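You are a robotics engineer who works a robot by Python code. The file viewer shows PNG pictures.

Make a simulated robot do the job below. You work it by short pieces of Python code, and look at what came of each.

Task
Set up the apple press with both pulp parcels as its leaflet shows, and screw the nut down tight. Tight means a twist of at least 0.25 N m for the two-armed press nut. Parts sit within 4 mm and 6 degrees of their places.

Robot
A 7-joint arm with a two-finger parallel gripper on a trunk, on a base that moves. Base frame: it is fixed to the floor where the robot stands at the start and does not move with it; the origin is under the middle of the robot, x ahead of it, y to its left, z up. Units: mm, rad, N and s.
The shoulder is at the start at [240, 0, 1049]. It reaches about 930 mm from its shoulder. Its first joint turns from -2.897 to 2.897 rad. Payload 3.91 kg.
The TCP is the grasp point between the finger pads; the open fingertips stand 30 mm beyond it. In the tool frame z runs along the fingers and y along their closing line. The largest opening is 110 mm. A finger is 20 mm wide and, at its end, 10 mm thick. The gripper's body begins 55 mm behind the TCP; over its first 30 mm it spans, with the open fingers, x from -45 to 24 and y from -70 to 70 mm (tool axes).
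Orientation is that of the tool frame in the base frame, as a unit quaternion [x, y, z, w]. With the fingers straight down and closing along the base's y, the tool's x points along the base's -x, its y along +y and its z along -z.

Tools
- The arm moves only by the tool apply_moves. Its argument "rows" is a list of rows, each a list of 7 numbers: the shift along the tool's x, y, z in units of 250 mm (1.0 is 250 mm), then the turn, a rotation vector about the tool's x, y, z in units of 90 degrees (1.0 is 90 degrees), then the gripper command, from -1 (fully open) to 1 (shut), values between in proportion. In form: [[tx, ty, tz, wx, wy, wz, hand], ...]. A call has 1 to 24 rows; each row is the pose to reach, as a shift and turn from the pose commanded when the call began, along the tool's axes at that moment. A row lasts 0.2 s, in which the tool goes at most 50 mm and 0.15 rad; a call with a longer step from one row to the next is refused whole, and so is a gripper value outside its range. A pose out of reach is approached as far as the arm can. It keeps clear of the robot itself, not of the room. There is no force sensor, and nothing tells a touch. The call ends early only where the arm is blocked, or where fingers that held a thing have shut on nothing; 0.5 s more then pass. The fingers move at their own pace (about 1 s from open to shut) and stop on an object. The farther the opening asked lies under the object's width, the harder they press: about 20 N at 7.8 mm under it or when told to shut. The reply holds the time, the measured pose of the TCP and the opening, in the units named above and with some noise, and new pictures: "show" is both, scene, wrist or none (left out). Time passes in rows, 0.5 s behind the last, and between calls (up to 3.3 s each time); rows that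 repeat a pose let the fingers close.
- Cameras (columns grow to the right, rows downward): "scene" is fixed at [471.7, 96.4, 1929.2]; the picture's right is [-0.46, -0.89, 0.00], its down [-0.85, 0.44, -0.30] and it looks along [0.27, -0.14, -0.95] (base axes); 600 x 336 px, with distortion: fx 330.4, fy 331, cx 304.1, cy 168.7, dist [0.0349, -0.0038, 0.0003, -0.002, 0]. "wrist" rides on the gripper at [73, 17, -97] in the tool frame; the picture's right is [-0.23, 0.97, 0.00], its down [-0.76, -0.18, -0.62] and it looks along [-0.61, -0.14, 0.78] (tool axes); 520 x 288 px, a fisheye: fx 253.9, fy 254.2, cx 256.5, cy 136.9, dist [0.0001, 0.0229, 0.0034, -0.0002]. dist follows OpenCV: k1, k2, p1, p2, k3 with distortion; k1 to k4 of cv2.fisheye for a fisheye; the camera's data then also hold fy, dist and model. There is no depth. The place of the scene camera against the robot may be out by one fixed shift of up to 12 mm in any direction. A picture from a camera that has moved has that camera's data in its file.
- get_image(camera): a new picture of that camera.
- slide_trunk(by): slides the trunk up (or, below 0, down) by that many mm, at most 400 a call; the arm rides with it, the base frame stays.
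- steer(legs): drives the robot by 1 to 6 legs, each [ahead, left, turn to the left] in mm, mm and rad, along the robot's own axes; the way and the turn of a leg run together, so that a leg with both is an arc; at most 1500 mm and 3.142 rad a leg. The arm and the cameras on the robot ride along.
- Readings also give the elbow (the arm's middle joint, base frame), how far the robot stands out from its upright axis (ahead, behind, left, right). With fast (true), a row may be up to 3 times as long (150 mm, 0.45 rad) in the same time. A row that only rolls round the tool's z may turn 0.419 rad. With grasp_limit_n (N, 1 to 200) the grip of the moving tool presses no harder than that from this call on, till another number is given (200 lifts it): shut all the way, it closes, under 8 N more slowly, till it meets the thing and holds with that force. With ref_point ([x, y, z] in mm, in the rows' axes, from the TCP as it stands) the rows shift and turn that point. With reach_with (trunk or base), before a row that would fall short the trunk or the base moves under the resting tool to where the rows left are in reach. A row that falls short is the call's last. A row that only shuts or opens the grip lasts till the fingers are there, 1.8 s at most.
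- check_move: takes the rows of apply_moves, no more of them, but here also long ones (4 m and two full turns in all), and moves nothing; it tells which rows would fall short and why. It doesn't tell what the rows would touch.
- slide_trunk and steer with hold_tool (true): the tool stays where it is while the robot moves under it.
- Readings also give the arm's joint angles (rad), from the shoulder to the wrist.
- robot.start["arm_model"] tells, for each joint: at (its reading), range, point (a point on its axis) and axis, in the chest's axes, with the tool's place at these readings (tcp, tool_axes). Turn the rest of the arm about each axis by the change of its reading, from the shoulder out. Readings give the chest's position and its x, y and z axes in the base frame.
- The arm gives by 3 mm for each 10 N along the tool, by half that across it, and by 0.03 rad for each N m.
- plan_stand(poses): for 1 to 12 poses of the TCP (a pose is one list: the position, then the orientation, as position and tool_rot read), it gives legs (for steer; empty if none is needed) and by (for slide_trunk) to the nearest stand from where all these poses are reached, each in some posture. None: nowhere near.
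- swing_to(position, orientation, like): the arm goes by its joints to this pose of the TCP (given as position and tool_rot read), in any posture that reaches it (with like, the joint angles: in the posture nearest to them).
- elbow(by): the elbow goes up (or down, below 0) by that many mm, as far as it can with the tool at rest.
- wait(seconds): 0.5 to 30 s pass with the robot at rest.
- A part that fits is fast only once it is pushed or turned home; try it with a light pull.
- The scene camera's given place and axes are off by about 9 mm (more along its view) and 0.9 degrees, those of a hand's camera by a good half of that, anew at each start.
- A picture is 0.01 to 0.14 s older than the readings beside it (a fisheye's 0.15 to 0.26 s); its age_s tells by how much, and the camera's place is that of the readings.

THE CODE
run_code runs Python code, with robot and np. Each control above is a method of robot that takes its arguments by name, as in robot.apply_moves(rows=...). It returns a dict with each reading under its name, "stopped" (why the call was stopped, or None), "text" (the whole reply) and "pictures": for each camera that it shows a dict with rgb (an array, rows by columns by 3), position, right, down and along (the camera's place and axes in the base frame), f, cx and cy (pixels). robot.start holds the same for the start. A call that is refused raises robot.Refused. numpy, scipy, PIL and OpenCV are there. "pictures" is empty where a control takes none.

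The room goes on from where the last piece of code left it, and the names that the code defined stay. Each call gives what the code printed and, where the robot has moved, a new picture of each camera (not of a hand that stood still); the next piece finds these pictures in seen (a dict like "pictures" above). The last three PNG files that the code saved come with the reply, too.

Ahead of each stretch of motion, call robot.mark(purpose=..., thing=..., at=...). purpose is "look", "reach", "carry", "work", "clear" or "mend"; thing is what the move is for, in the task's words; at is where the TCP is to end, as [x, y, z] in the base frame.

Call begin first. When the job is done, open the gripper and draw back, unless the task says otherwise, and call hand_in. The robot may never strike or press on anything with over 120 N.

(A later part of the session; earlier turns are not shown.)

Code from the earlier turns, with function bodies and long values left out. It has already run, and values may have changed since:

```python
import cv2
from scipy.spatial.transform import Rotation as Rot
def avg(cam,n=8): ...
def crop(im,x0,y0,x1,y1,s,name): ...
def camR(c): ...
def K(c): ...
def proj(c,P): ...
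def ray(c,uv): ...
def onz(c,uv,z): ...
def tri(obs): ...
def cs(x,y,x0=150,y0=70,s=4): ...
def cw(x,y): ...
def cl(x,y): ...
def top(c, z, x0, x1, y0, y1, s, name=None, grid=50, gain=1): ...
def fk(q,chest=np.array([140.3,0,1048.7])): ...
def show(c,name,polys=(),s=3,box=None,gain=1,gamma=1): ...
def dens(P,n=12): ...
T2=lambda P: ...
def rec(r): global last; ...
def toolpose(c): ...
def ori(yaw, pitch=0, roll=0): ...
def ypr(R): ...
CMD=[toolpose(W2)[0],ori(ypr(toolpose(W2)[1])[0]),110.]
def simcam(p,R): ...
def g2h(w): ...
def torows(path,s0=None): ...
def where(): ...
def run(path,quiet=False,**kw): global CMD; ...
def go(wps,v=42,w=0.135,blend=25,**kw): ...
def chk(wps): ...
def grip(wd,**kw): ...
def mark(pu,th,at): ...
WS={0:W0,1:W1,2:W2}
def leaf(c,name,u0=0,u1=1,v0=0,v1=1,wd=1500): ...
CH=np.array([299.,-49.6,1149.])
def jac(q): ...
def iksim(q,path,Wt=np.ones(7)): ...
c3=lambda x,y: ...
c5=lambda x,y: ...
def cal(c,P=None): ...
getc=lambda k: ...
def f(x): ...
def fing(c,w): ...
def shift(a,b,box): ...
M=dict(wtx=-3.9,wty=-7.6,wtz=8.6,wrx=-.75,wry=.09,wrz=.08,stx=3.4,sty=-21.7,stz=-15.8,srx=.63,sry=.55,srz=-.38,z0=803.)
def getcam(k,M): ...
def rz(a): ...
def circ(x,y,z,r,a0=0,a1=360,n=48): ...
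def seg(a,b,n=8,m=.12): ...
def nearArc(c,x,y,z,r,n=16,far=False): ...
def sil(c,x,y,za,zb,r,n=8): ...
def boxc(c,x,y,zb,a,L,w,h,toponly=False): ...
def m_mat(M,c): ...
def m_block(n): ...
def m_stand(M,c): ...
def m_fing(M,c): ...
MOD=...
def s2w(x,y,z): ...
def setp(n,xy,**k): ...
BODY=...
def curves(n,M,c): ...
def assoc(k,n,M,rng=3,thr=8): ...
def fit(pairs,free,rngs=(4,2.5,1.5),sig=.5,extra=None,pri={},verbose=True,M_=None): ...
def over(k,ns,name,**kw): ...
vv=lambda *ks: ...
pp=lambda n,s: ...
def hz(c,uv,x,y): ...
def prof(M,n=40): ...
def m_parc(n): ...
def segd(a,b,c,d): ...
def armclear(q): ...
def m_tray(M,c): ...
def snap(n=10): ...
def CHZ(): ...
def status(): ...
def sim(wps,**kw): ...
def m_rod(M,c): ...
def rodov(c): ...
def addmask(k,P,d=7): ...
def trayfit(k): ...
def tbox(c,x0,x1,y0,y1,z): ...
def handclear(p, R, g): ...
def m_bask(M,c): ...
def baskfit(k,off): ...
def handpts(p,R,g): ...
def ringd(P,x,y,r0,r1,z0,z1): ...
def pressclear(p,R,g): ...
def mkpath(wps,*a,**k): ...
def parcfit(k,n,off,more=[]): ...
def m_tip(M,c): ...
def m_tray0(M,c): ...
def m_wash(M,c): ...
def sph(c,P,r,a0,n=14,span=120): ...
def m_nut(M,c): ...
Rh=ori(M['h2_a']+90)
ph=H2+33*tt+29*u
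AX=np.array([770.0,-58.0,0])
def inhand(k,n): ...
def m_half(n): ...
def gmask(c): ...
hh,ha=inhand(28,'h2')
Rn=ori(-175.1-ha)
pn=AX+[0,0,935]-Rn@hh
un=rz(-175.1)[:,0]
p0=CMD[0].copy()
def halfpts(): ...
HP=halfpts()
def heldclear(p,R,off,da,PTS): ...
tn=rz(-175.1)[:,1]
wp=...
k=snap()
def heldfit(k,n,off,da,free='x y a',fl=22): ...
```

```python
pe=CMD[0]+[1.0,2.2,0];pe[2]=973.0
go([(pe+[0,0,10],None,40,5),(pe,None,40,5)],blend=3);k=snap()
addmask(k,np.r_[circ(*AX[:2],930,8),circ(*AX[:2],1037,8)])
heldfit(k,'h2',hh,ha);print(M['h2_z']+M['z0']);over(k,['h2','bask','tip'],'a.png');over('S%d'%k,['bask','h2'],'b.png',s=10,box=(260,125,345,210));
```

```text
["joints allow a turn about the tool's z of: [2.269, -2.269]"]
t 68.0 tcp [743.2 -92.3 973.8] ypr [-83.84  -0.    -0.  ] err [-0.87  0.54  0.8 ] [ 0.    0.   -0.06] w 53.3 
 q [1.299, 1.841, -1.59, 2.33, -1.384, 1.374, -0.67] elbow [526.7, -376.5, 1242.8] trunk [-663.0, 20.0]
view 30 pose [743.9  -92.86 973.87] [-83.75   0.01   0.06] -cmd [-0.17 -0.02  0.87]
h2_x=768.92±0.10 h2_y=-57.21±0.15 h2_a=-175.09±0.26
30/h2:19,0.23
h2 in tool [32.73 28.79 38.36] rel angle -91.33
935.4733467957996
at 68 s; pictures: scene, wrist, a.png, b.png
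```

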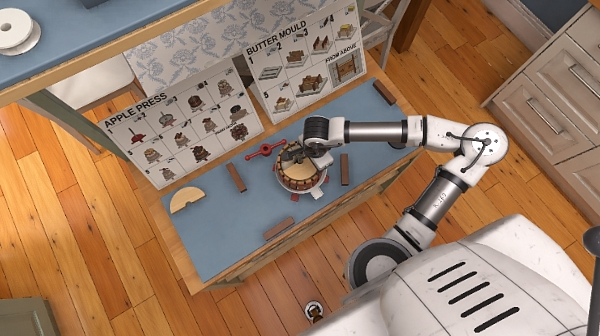

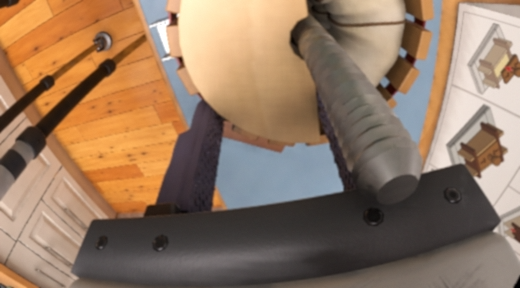

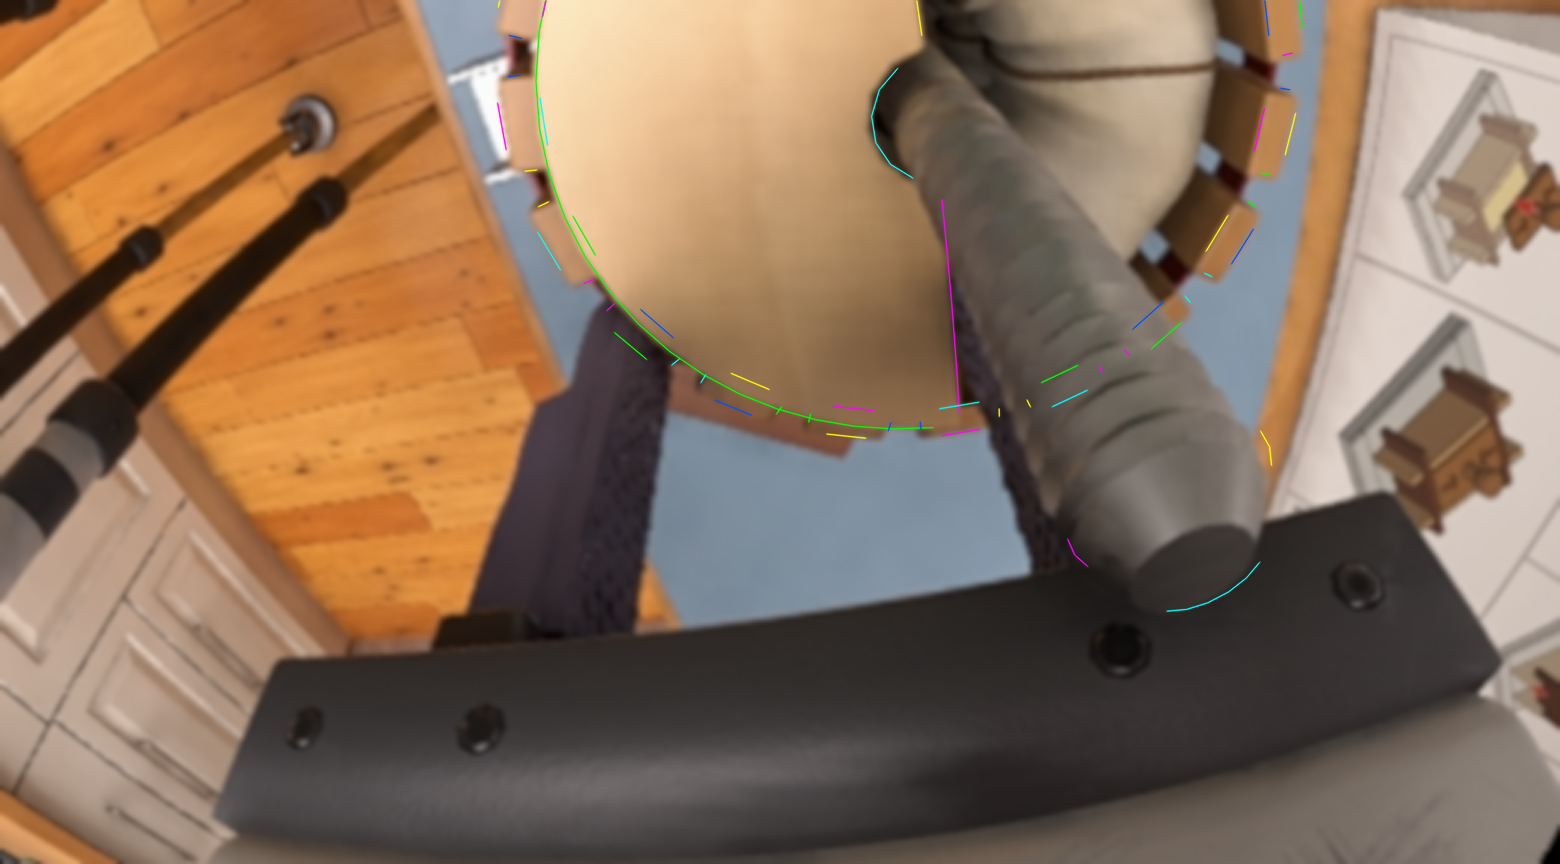

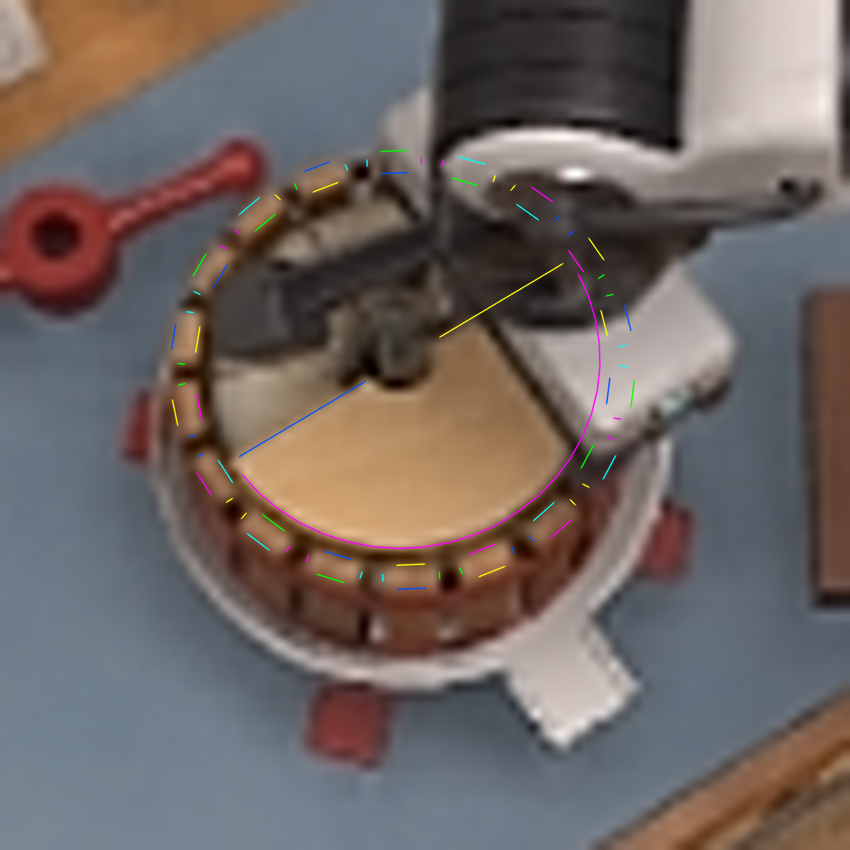

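```python
p0=CMD[0].copy()
mark('clear','first half board',p0+[0,-5,110])
grip(68,quiet=True)
u=rz(M['h1_a'])[:,0];Rh=ori(M['h1_a']);H1=np.array([M['h1_x'],M['h1_y'],0]);ph=H1+47*u
wp=[(p0+[0,-5,25],None,68,25),(p0+[5,0,122],ori(-75),72),([800,120,1096],ori(-40),100),(ph+[0,-10,920],Rh,110),(ph+[0,0,872],Rh,110,30)]
sim(wp,blend=30);pa=mkpath(wp,blend=30);h_=np.array([handclear(*p).min() for p in pa]);q_=np.array([pressclear(*p) for p in pa]);print(h_,q_)
print([round(armclear(q)) for q in iksim(last['joint angles'],pa+mkpath([(ph+[-9,0,848],None,110)],start=pa[-1]))])
```

```text
["joints allow a turn about the tool's z of: [2.269, -2.269]"]
rows 19 q end [-0.03  1.58 -1.78  1.27 -1.5   1.37 -1.91] elbow [ 757.87   -4.37 1144.98] min arm-rod 120 lim margin [1.53 0.19 0.79 0.24 1.36 0.46 1.09] err 0.0
[  3.19  17.02  13.98  20.47  37.79  40.9   58.39  84.45 113.66 140.22 165.3  193.78 225.07 253.57 285.5  313.09 322.77 325.57 326.25] [ 15.4   48.67  89.53 118.81 123.33 123.42 123.6  124.52 129.01 126.18 128.14 141.03 164.67 187.06 214.22 235.51 242.17 244.74 245.41]
[161, 193, 233, 260, 263, 264, 266, 267, 264, 248, 228, 207, 187, 168, 151, 138, 127, 121, 120, 112, 110]
at 69 s; pictures: scene, wrist
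```

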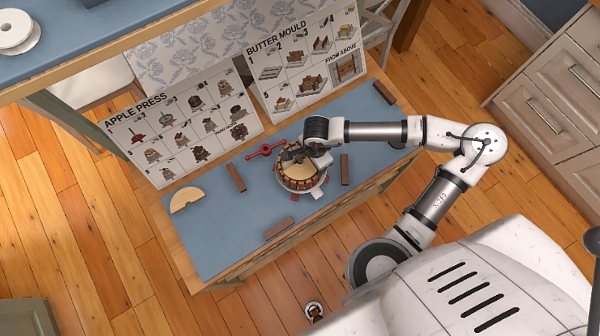

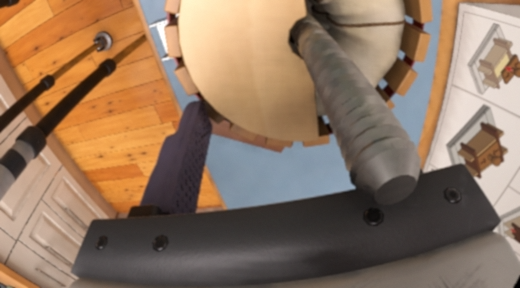

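```python
mark('reach','second half board',H1+38*u+[0,0,848])
run(pa[:11])
rest=pa[11:]
qs=iksim(last['joint angles'],rest+mkpath([(ph+[-9,0,848],None,110)],start=pa[-1]));ac=min(armclear(q) for q in qs);print(ac,fk(qs[-1],CH)[2][3])
if ac<100:
    rec(robot.elbow(by=45));status()
    qs=iksim(last['joint angles'],rest+mkpath([(ph+[-9,0,848],None,110)],start=pa[-1]));ac=min(armclear(q) for q in qs);print(ac,fk(qs[-1],CH)[2][3],qs[:,1])
else:
    run(rest);k=snap();over(k,['h1','mat','bA'],'a.png')
```

```text
["joints allow a turn about the tool's z of: [4.363, -1.745]"]
t 71.8 tcp [ 824.3  173.  1048. ] ypr [-28.24  -0.06   0.25] err [ 0.31 -0.19 -0.27] [-0.19  0.17 -0.04] w 100.3 
 q [0.464, 1.836, -1.501, 1.836, -1.293, 1.571, -1.269] elbow [726.1, -171.3, 1247.4] trunk [-663.0, 20.0]
101.27097853700296 [ 757.37   -6.87 1124.5 ]
["joints allow a turn about the tool's z of: [4.887, -1.047]"]
t 73.6 tcp [888.9 326.8 871.5] ypr [ 3.44 -0.11 -0.  ] err [ 0.43  0.65 -0.5 ] [-0.    0.11 -0.09] w 110.0 
 q [-0.024, 1.552, -1.742, 1.269, -1.536, 1.401, -1.909] elbow [756.9, -4.2, 1134.4] trunk [-663.0, 20.0]
view 31 pose [889.35 326.29 870.83] [ 3.44 -0.13 -0.04] -cmd [ 0.88  0.15 -1.17]
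at 74 s; pictures: scene, wrist, a.png
```

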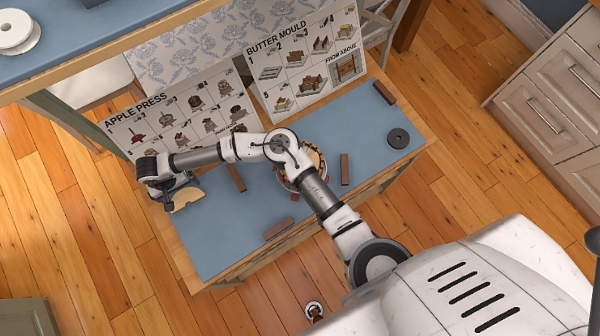

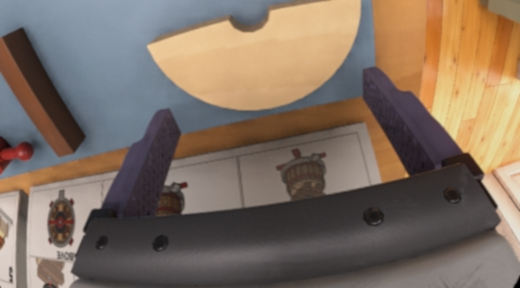

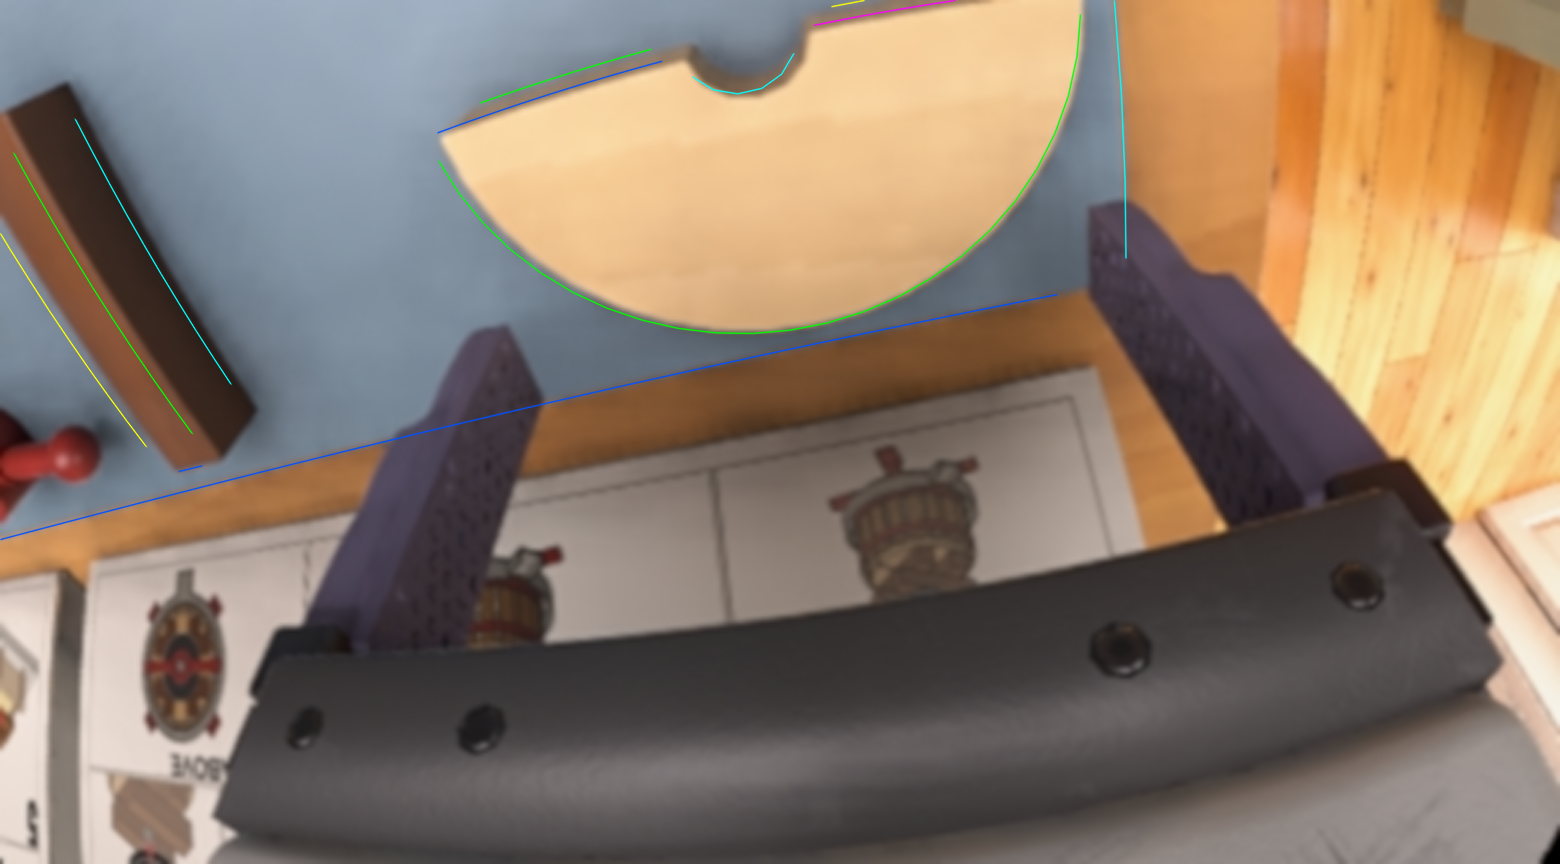

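```python
fit({k:['h1','mat','bA']},vv(k),rngs=(3,2,1.5));o,_=inhand(k,'h1')
c=getcam(k,M);d=Rh@np.array([o[0]-38,o[1],o[2]-38]);print(d)
pg=CMD[0]+d*[1,1,1];pg[2]=(pg[2]+848.4)/2;print(pg)
go([(pg+4*u+[0,0,2],None,110,15),(pg,None,110,5)],blend=4,quiet=True);k1=snap()
heldfit(k1,'h1',[38,0,38],0)
grip(96);k=snap()
hh,ha=heldfit(k,'h1',[38,0,38],0);over(k,['h1','mat'],'a.png');
```

```text
v31_0=-1.23±0.09 v31_1=-1.33±0.12 v31_2=2.34±0.13 v31_3=-0.04±0.05 v31_4=0.05±0.07 v31_5=0.01±0.04
31/h1:59,0.13 31/mat:20,0.11 31/bA:32,0.13
h1 in tool [46.38  1.1  62.33] rel angle 0.07
[ -8.43   0.58 -24.33]
[880.04 326.73 848.03]
["joints allow a turn about the tool's z of: [4.887, -1.047]"]
view 32 pose [879.1  326.83 847.49] [ 3.43 -0.11 -0.07] -cmd [-0.93  0.1  -0.55]
h1_x=840.94±0.05 h1_y=324.64±0.13 h1_a=3.33±0.07
32/h1:50,0.13
h1 in tool [38.16  0.05 38.  ] rel angle -0.1
["joints allow a turn about the tool's z of: [4.887, -1.047]"]
t 75.7 tcp [878.6 326.4 847. ] ypr [ 3.44 -0.11 -0.  ] err [-1.44 -0.33 -1.03] [-0.    0.11 -0.09] w 95.9 
 q [-0.024, 1.522, -1.766, 1.29, -1.562, 1.368, -1.883] elbow [759.7, -2.5, 1124.1] trunk [-663.0, 20.0]
view 33 pose [879.11 326.8  847.49] [ 3.43 -0.11 -0.07] -cmd [-0.93  0.07 -0.54]
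h1_x=843.55±0.28 h1_y=327.92±0.34 h1_a=4.45±0.39
33/h1:6,0.35
h1 in tool [35.35  3.2  38.  ] rel angle 1.03
at 76 s; pictures: scene, wrist, a.png
```

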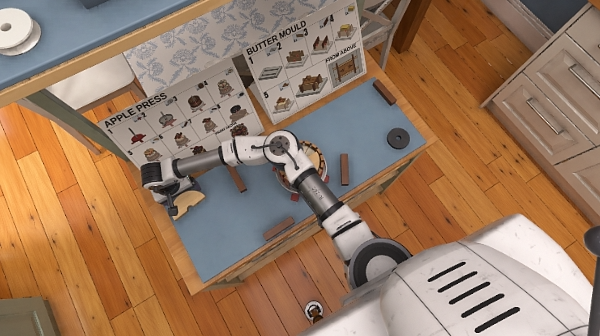

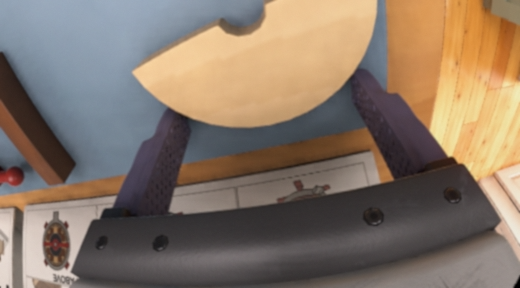

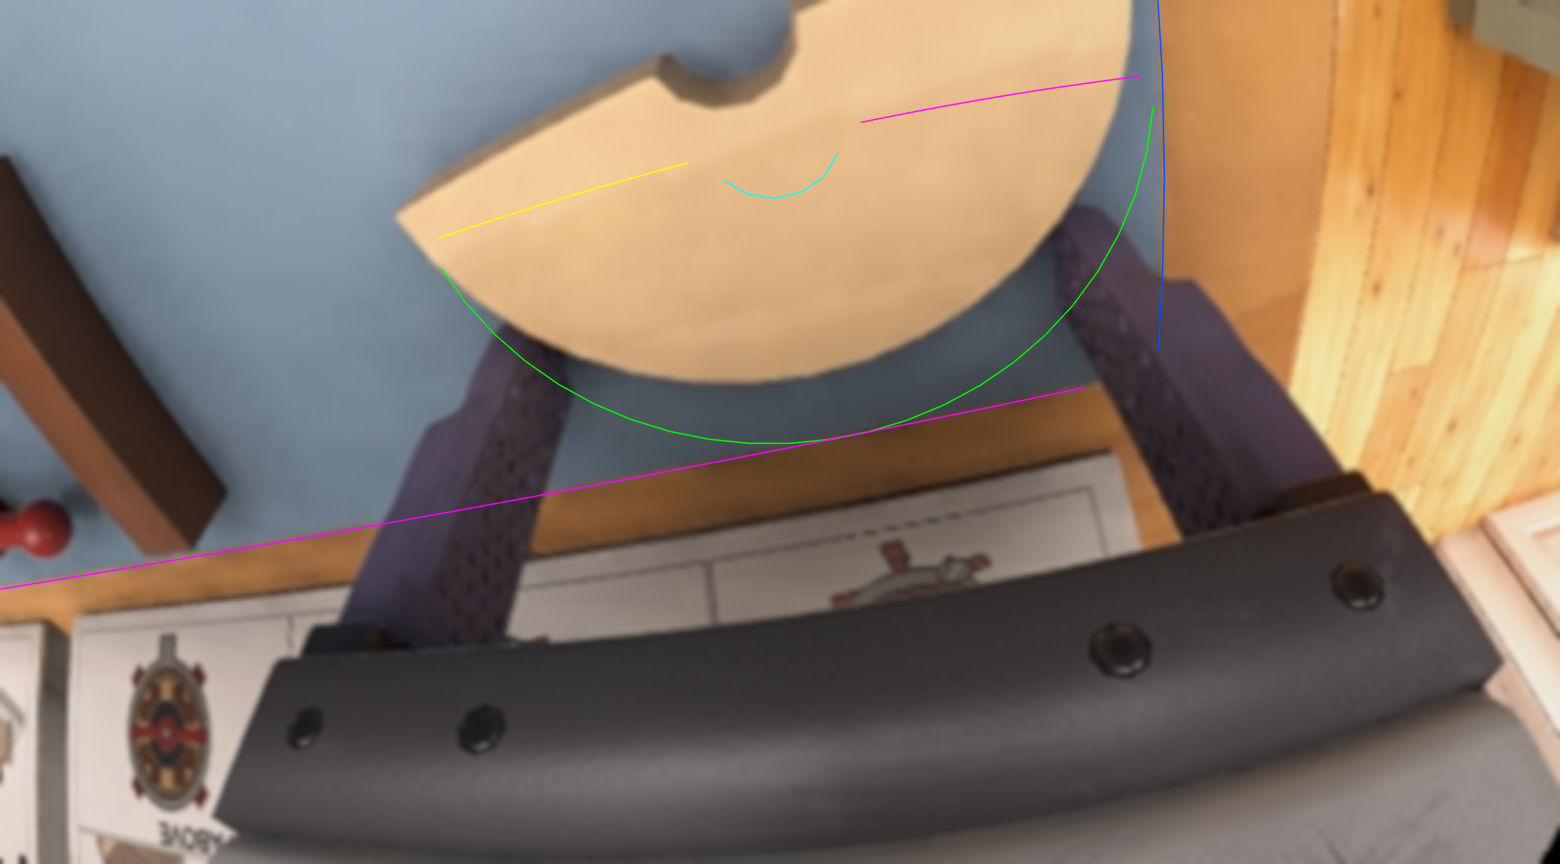

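```python
c=getcam(k,M);A=onz(c,np.array([c3(396,216),c3(655,72),c3(795,12)]),827.4);print(A)
t_=A[2]-A[0];a=np.degrees(np.arctan2(t_[1],t_[0]))-90;setp('h1',((A[1]+A[2])/2-rz(a)[:,0])[:2],a=a,z=0)
for i in range(6):M[f'v{k}_{i}']=0
fit({k:['h1','mat','bA']},pp('h1','x y a')+vv(k),rngs=(4,3,2,1.5));inhand(k,'h1');over(k,['h1','mat','bA'],'a.png')
print('true tcp',getcam(k,M)['tp'],CMD[0])
u=rz(M['h1_a'])[:,0];tt=rz(M['h1_a'])[:,1];Rh=ori(M['h1_a']-90);H1=np.array([M['h1_x'],M['h1_y'],0]);ph=H1-32.5*tt+28.7*u;print(ph)
p0=CMD[0].copy()
wp=[(p0+[4,0,26],None,110,25),(ph+[0,0,882],Rh,72),(ph+[0,0,866],Rh,72,15)]
sim(wp,blend=15)
for k_ in(27,28):
    sv={p:M[p] for p in pp('h2','x y z a')};setp('h2',[845.06,-186.67] if k_==27 else [847,-185],a=-77,z=0)
    fit({k_:['h2','mat','nut']},vv(k_)+(pp('h2','x y a') if k_==28 else []),rngs=(4,3,2,1.5));inhand(k_,'h2');M.update(sv)
```

```text
[[842.84 263.94 827.4 ]
 [830.16 313.01 827.4 ]
 [825.05 334.35 827.4 ]]
h1_x=826.94±0.20 h1_y=323.26±0.21 h1_a=13.77±0.16 v33_0=-0.00±0.21 v33_1=0.16±0.20 v33_2=0.23±0.13 v33_3=0.03±0.06 v33_4=-0.04±0.07 v33_5=0.02±0.06
33/h1:50,0.14 33/mat:18,0.08 33/bA:27,0.13
h1 in tool [52.24 -0.62 36.8 ] rel angle 10.32
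true tcp [879.1  326.96 847.72] [880.04 326.73 848.03]
[862.55 298.52   0.  ]
rows 15 q end [ 0.07  1.57 -1.77  1.45 -1.55  1.37 -0.43] elbow [ 760.57  -41.23 1141.81] min arm-rod 105 lim margin [2.79 0.57 0.79 1.11 1.31 0.6  1.11] err 0.0
v27_0=-0.92±0.17 v27_1=-1.59±0.07 v27_2=-0.51±0.15 v27_3=-0.03±0.04 v27_4=-0.02±0.07 v27_5=0.00±0.05
27/h2:37,0.24 27/mat:17,0.13 27/nut:22,0.13
h2 in tool [33.69 29.35 37.68] rel angle -89.99
v28_0=-1.02±0.21 v28_1=-1.08±0.35 v28_2=-0.52±0.17 v28_3=-0.11±0.05 v28_4=0.02±0.07 v28_5=0.01±0.06 h2_x=845.69±0.19 h2_y=-186.26±0.36 h2_a=-78.24±0.27
28/h2:27,0.17 28/mat:16,0.13 28/nut:22,0.23
h2 in tool [33.13 28.85 37.81] rel angle -91.25
at 76 s; pictures: a.png
```

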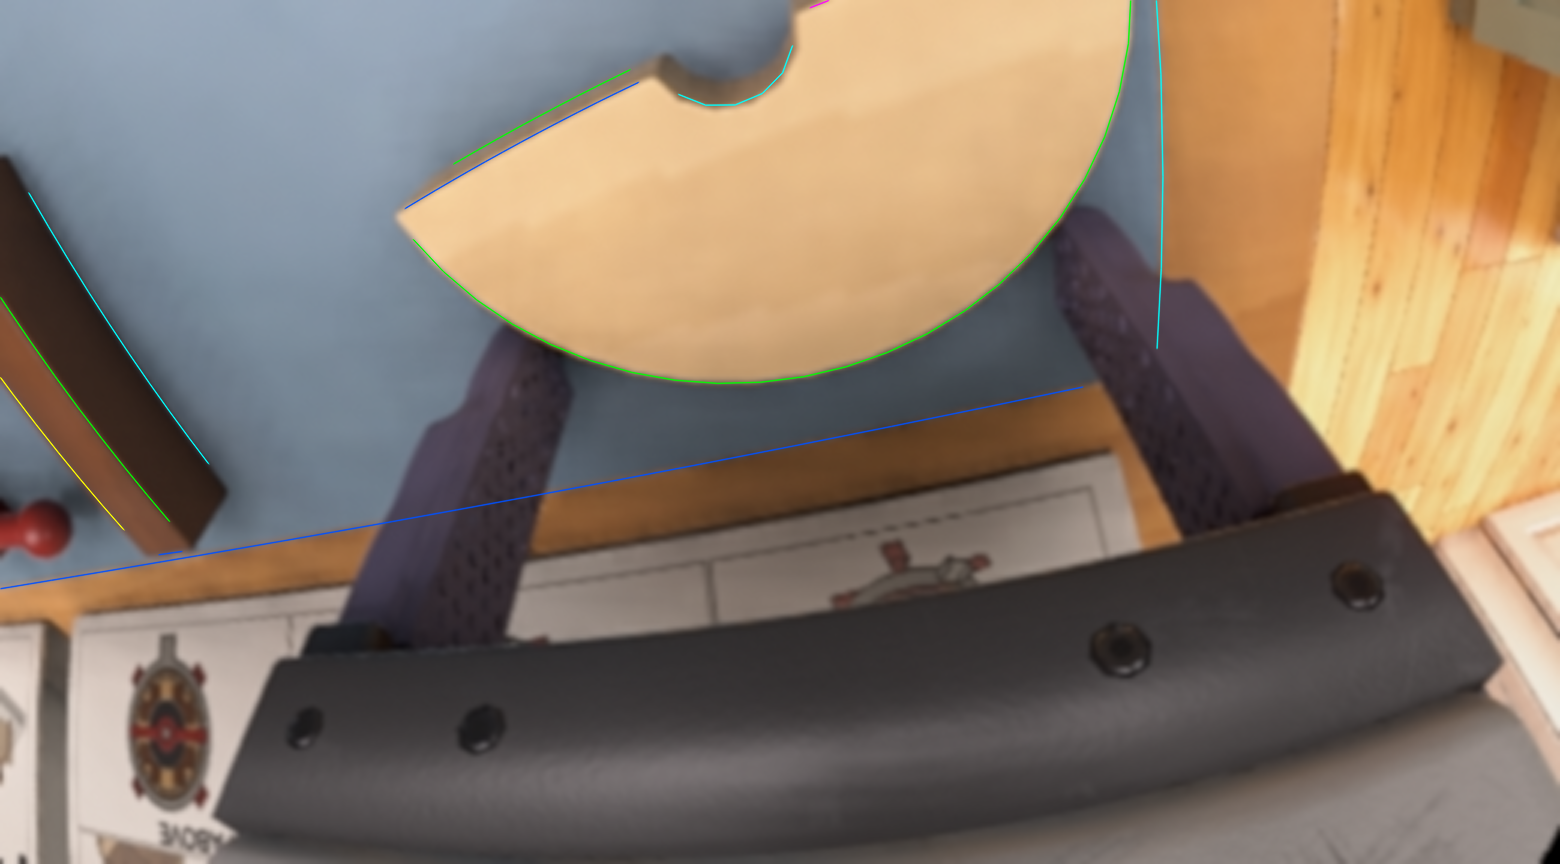

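```python
mark('mend','second half board',ph+[0,0,852])
go([(p0+[4,0,22],None,96,25),(ph+[0,0,874],Rh,72),(ph+[0,0,851.8],Rh,72,14)],blend=10,w=.145);k=snap()
WS[k]['fl']=25;fit({k:['h1','mat']},vv(k),rngs=(4,3,2,1.5));o,_=inhand(k,'h1');over(k,['h1','mat','bA'],'a.png');
```

```text
["joints allow a turn about the tool's z of: [3.491, -2.443]"]
t 78.9 tcp [862.6 297.9 851. ] ypr [-76.19  -0.14  -0.18] err [ 0.05 -0.62 -0.8 ] [ 0.18 -0.14  0.04] w 71.4 
 q [0.07, 1.555, -1.791, 1.449, -1.56, 1.346, -0.433] elbow [762.0, -38.0, 1135.2] trunk [-663.0, 20.0]
view 34 pose [862.45 298.81 851.29] [-76.16  -0.19  -0.16] -cmd [-0.1   0.29 -0.51]
v34_0=-0.07±0.07 v34_1=0.82±0.21 v34_2=1.03±0.20 v34_3=0.00±0.07 v34_4=0.09±0.06 v34_5=-0.04±0.07
34/h1:40,0.19 34/mat:9,0.51
h1 in tool [ 31.25 -28.83  41.43] rel angle 89.97
at 79 s; pictures: scene, wrist, a.png
```

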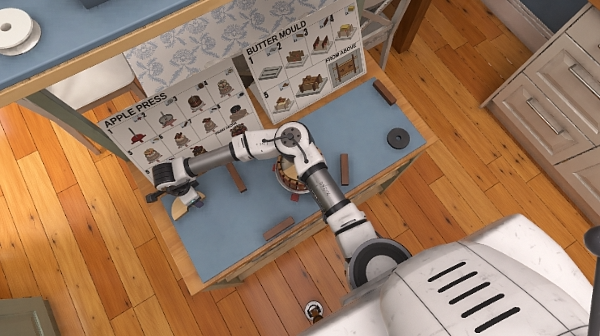

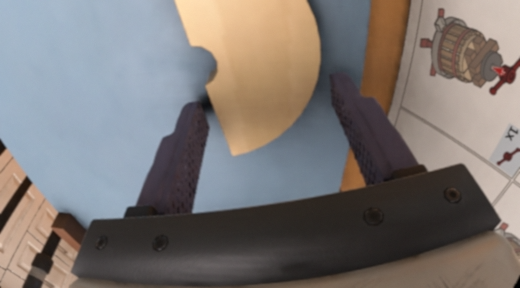

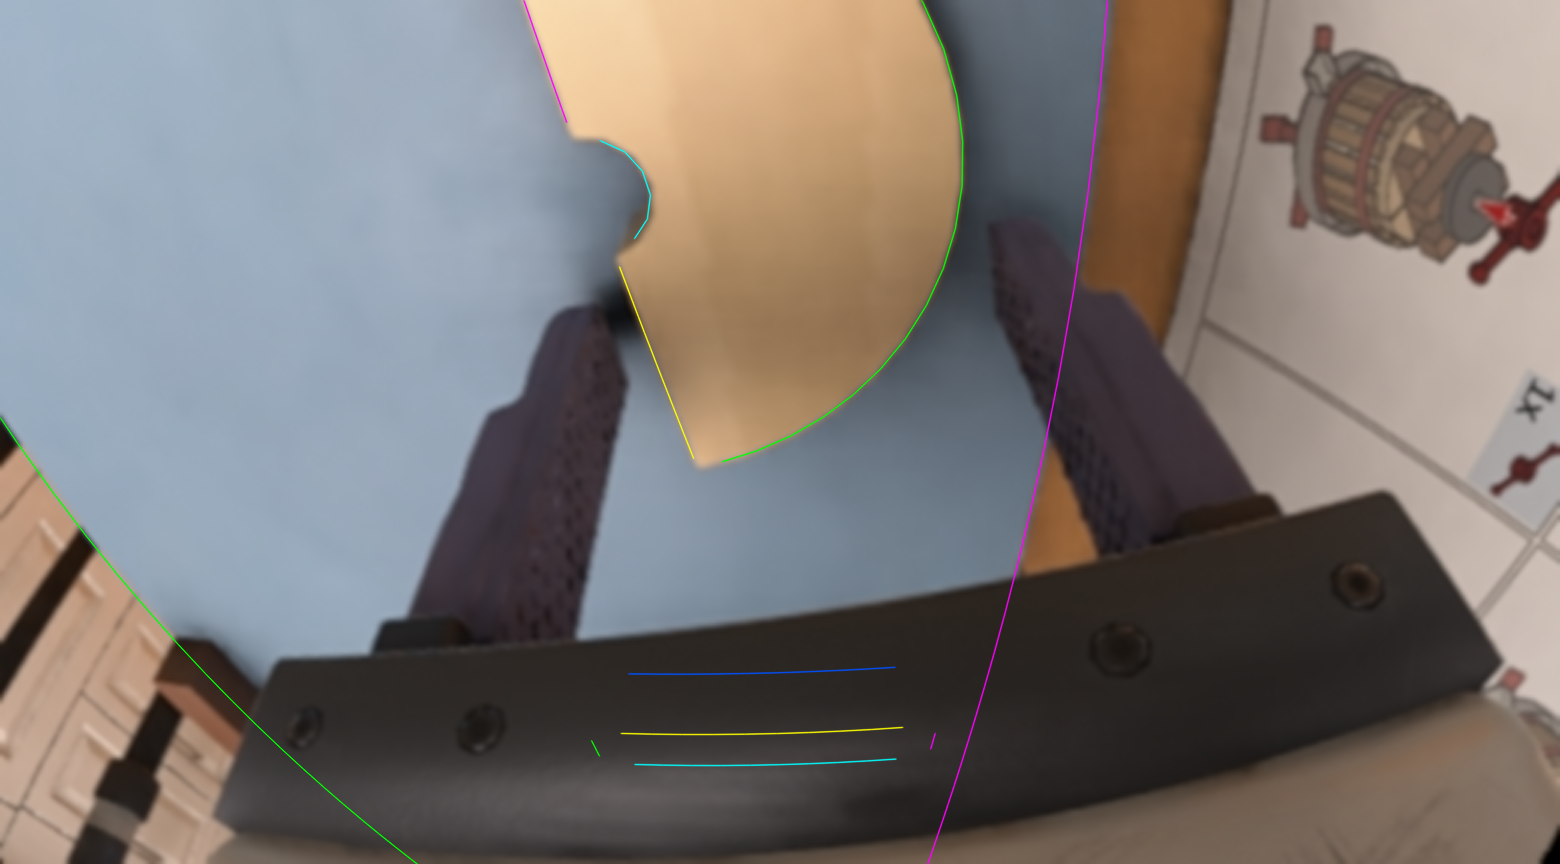

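```python
grip(40);k1=snap()
hh,ha=heldfit(k1,'h1',[31.6,-28.8,41],90,fl=25)
if 52<last['gripper_width']<58:
    Rn=ori(4.9-ha);pn=AX+[0,0,935]-Rn@hh;p0=CMD[0].copy()
    mark('carry','second half board',pn)
    go([(p0+[0,-2,25],None,40,16)]);k=snap()
    hh,ha=heldfit(k,'h1',hh,ha,'x y z a rx ry',fl=25);over(k,['h1'],'a.png')
```

```text
["joints allow a turn about the tool's z of: [3.491, -2.443]"]
t 79.7 tcp [862.7 297.9 850.9] ypr [-76.19  -0.14  -0.18] err [ 0.15 -0.62 -0.9 ] [ 0.18 -0.14  0.04] w 54.4 
 q [0.07, 1.553, -1.792, 1.449, -1.56, 1.346, -0.433] elbow [762.0, -38.0, 1135.2] trunk [-663.0, 20.0]
view 35 pose [862.31 298.72 850.81] [-76.16  -0.18  -0.11] -cmd [-0.25  0.2  -0.99]
h1_x=826.65±0.06 h1_y=321.70±0.15 h1_a=14.63±0.14
35/h1:31,0.13
h1 in tool [ 30.7  -29.21  41.  ] rel angle 90.79
["joints allow a turn about the tool's z of: [3.491, -2.443]"]
t 80.8 tcp [861.5 298.  876.8] ypr [-76.19  -0.14  -0.18] err [-1.05  1.48  0.  ] [ 0.18 -0.14  0.04] w 54.2 
 q [0.08, 1.59, -1.765, 1.468, -1.532, 1.377, -0.431] elbow [759.8, -45.1, 1150.9] trunk [-663.0, 20.0]
view 36 pose [862.1  297.83 876.94] [-76.11  -0.13  -0.13] -cmd [-0.45  1.3   0.14]
h1_x=826.28±0.17 h1_y=320.92±0.23 h1_z=25.29±0.56 h1_a=15.35±0.21 h1_rx=-0.88±0.44 h1_ry=0.54±1.03
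36/h1:31,0.13
h1 in tool [ 30.93 -29.32  40.68] rel angle 91.46
at 81 s; pictures: scene, wrist, a.png
```

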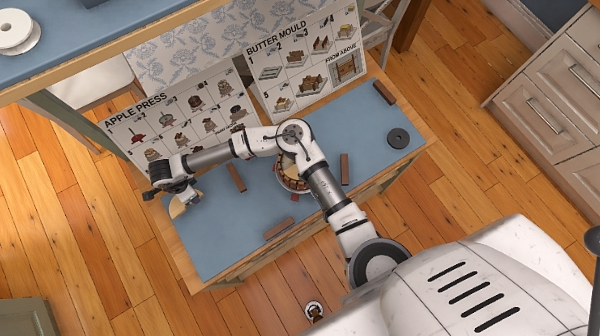

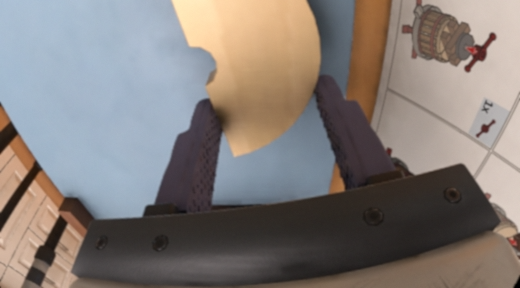

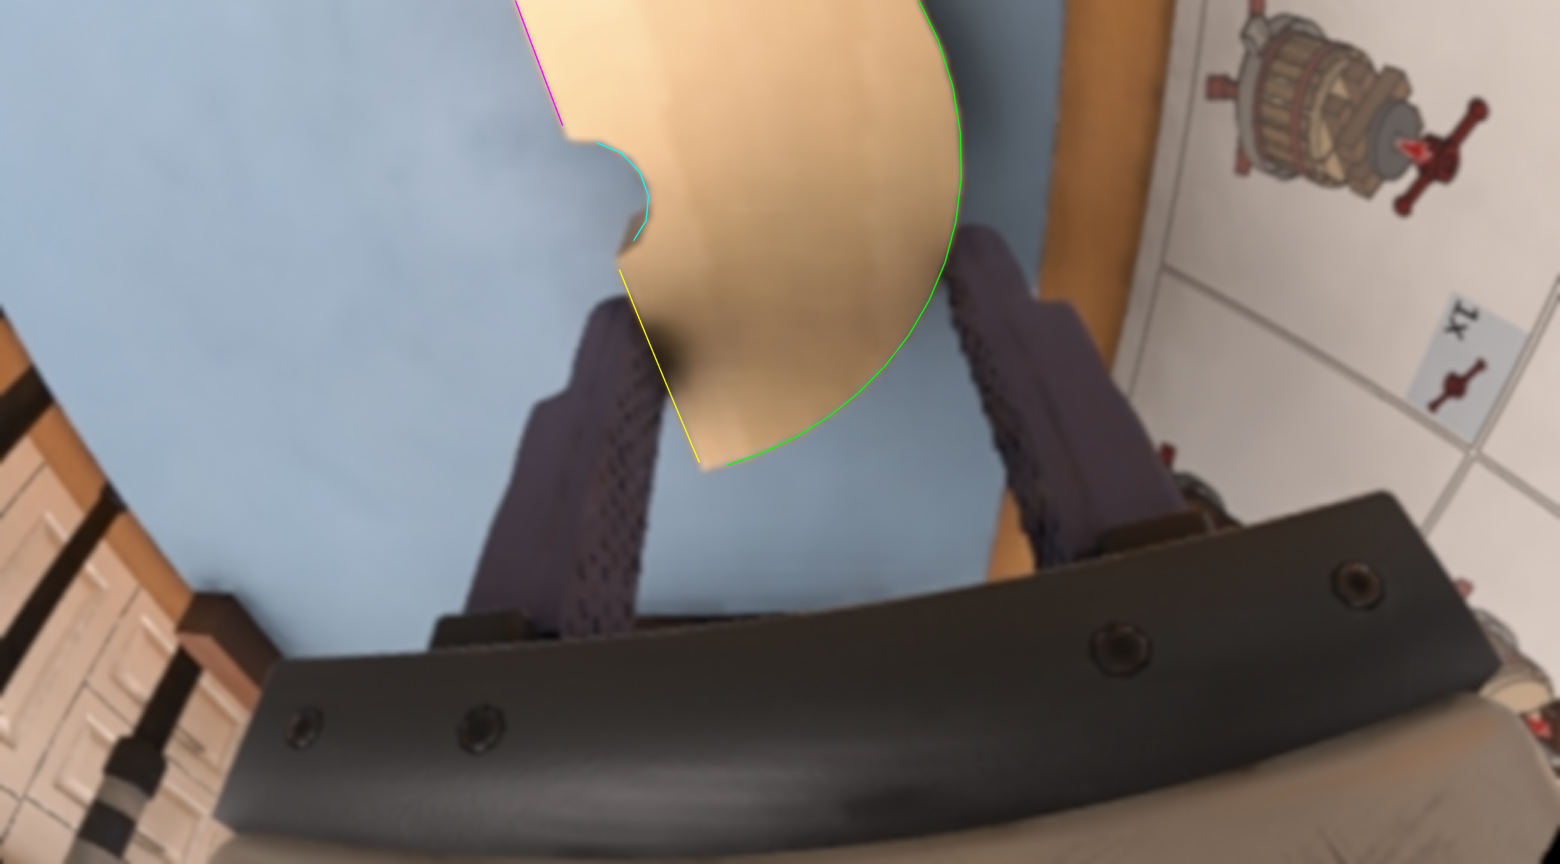

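```python
M['h1_rx']=M['h1_ry']=0;hh,ha=heldfit(k,'h1',[30.8,-29.3,40.9],91.2,fl=25)
Rn=ori(4.9-ha);pn=AX+[0,0,935]-Rn@hh;un=rz(4.9)[:,0];tn=rz(4.9)[:,1];p0=CMD[0].copy();print(pn)
wp=[(pn+un*55+tn*200+[0,0,35],Rn,40),(pn+un*45+[0,0,38],Rn,40),(pn+un*3-tn*.7+[0,0,19],Rn,40,18)]
sim(wp,blend=25);cl_=np.array([[*heldclear(p,R,hh,ha,HP),handclear(p,R,54).min(),pressclear(p,R,54)] for p,R,g in mkpath(wp,blend=25)]);print(np.round(cl_))
assert cl_[:-3].min()>8 and cl_.min()>1.5
go(wp,blend=25);k=snap()
addmask(k,np.r_[circ(*AX[:2],930,8),circ(*AX[:2],1037,8)])
heldfit(k,'h1',hh,ha,fl=25);over(k,['h1','h2','bask','tip'],'a.png');over('S%d'%k,['bask','h2','h1'],'b.png',s=10,box=(260,125,345,210));
```

```text
h1_x=826.46±0.06 h1_y=320.80±0.15 h1_a=15.12±0.14
36/h1:31,0.14
h1 in tool [ 30.76 -29.17  40.9 ] rel angle 91.23
[801.09 -86.83 975.9 ]
rows 15 q end [ 1.17  1.76 -1.53  2.13 -1.39  1.51 -0.68] elbow [ 568.96 -361.61 1216.95] min arm-rod 118 lim margin [1.69 0.37 0.81 0.43 1.34 0.47 2.29] err 0.0
[[300. 234. 221. 288. 208.]
 [268. 202. 189. 256. 179.]
 [236. 170. 159. 224. 155.]
 [205. 139. 135. 192. 138.]
 [173. 107. 119. 160. 124.]
 [140.  78. 111. 131.  97.]
 [104.  48. 100.  98.  66.]
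 [ 70.  29.  97.  66.  43.]
 [ 45.  30.  98.  35.  41.]
 [ 40.  30.  98.  26.  43.]
 [ 36.  30.  98.  24.  41.]
 [ 23.  24.  92.  15.  37.]
 [  9.  16.  84.   9.  27.]
 [  4.  13.  81.   6.  24.]
 [  3.  12.  80.   5.  23.]]
["joints allow a turn about the tool's z of: [3.665, -2.269]"]
t 84.1 tcp [805.  -86.6 995. ] ypr [-86.19   0.16   0.01] err [0.87 0.67 0.1 ] [-0.16 -0.01  0.14] w 54.1 
 q [1.169, 1.761, -1.529, 2.129, -1.389, 1.508, -0.679] elbow [572.9, -360.9, 1215.1] trunk [-663.0, 20.0]
view 37 pose [805.05 -87.03 994.88] [-86.2    0.16   0.01] -cmd [ 0.92  0.24 -0.02]
h1_x=773.91±0.07 h1_y=-58.46±0.16 h1_a=4.96±0.15
37/h1:27,0.22
h1 in tool [ 30.69 -29.17  40.9 ] rel angle 91.15
at 84 s; pictures: scene, wrist, a.png, b.png
```

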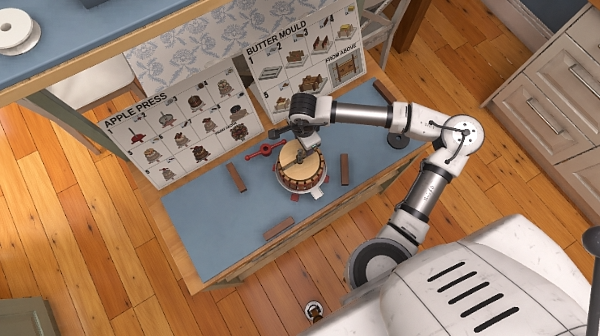

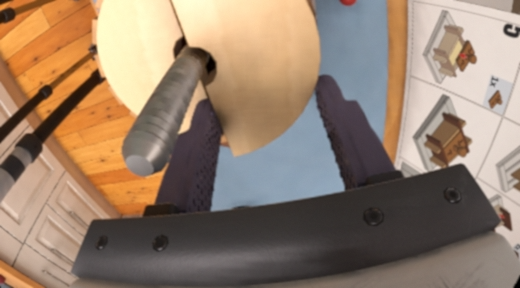

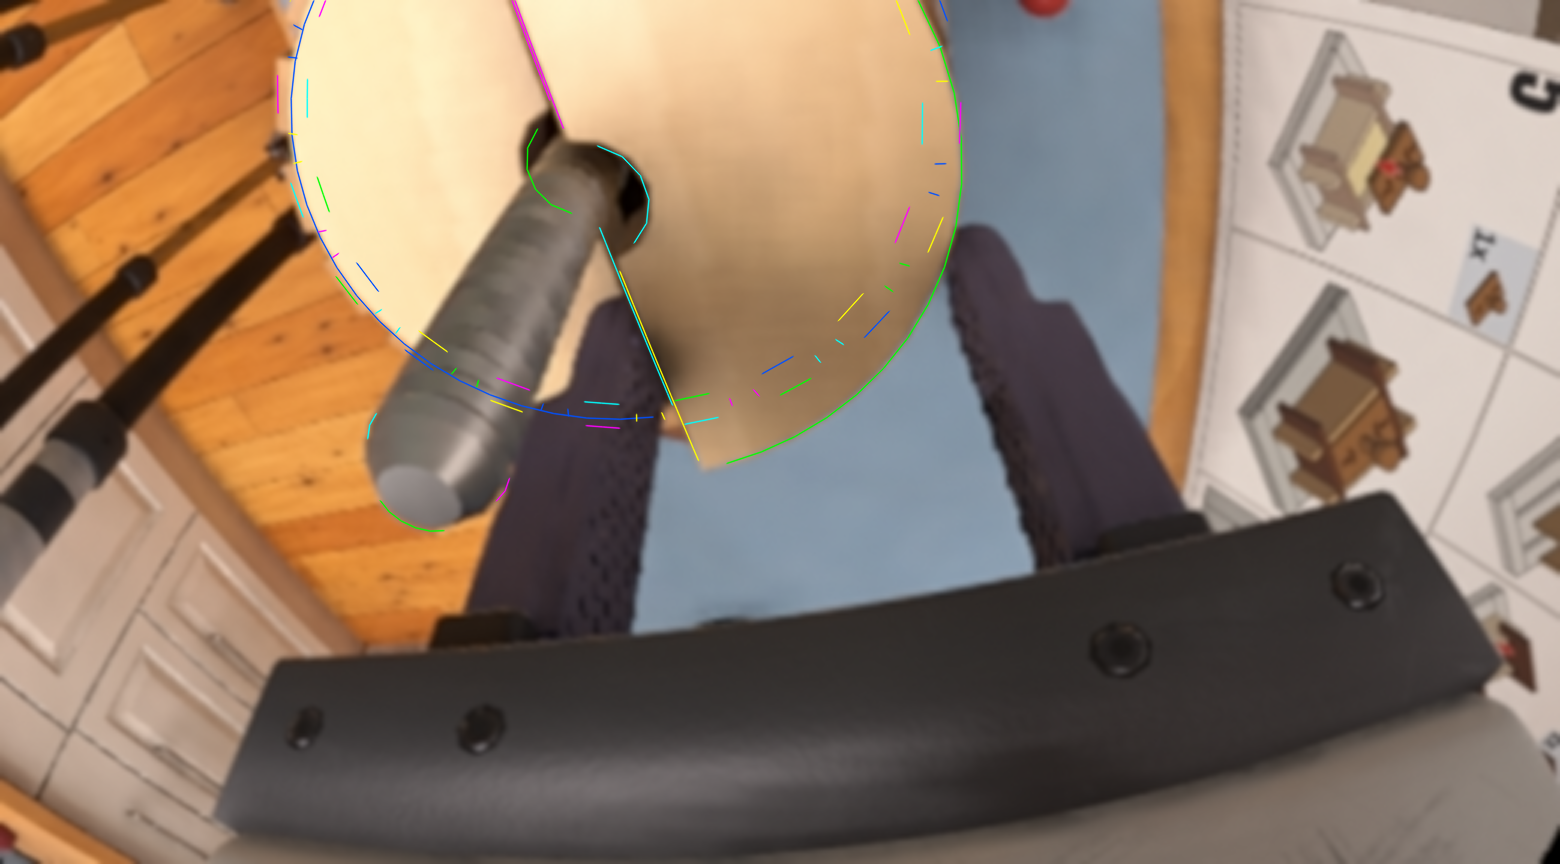

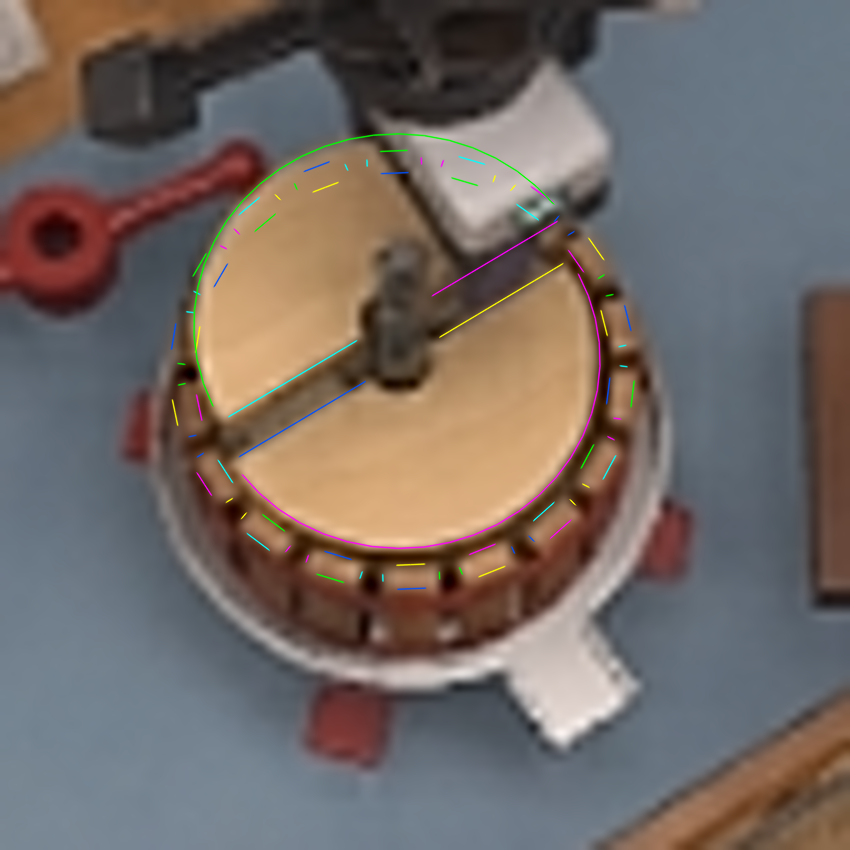

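```python
pe=CMD[0]+[-3.4,.1,0];pe[2]=982.2
go([(pe+[0,0,9],None,40,4),(pe,None,40,4)],blend=3);k=snap()
addmask(k,np.r_[circ(*AX[:2],930,8),circ(*AX[:2],1037,8)])
heldfit(k,'h1',hh,ha,fl=25);print(M['h1_z']+M['z0']);over(k,['h1','h2','bask','tip'],'a.png');over('S%d'%k,['bask','h2','h1'],'b.png',s=10,box=(260,125,345,210));
```

```text
["joints allow a turn about the tool's z of: [3.665, -2.269]"]
t 85.5 tcp [800.8 -87.2 983.3] ypr [-86.11   0.07   0.25] err [ 0.07 -0.03  1.1 ] [-0.09  0.24  0.21] w 54.1 
 q [1.173, 1.747, -1.552, 2.142, -1.408, 1.496, -0.672] elbow [569.0, -361.4, 1211.3] trunk [-663.0, 20.0]
view 38 pose [801.38 -87.25 983.54] [-86.19   0.07   0.29] -cmd [ 0.64 -0.08  1.34]
h1_x=770.12±0.07 h1_y=-58.53±0.17 h1_a=5.00±0.15
38/h1:24,0.25
h1 in tool [ 30.79 -29.07  40.9 ] rel angle 91.19
942.7583925148748
at 86 s; pictures: scene, wrist, a.png, b.png
```

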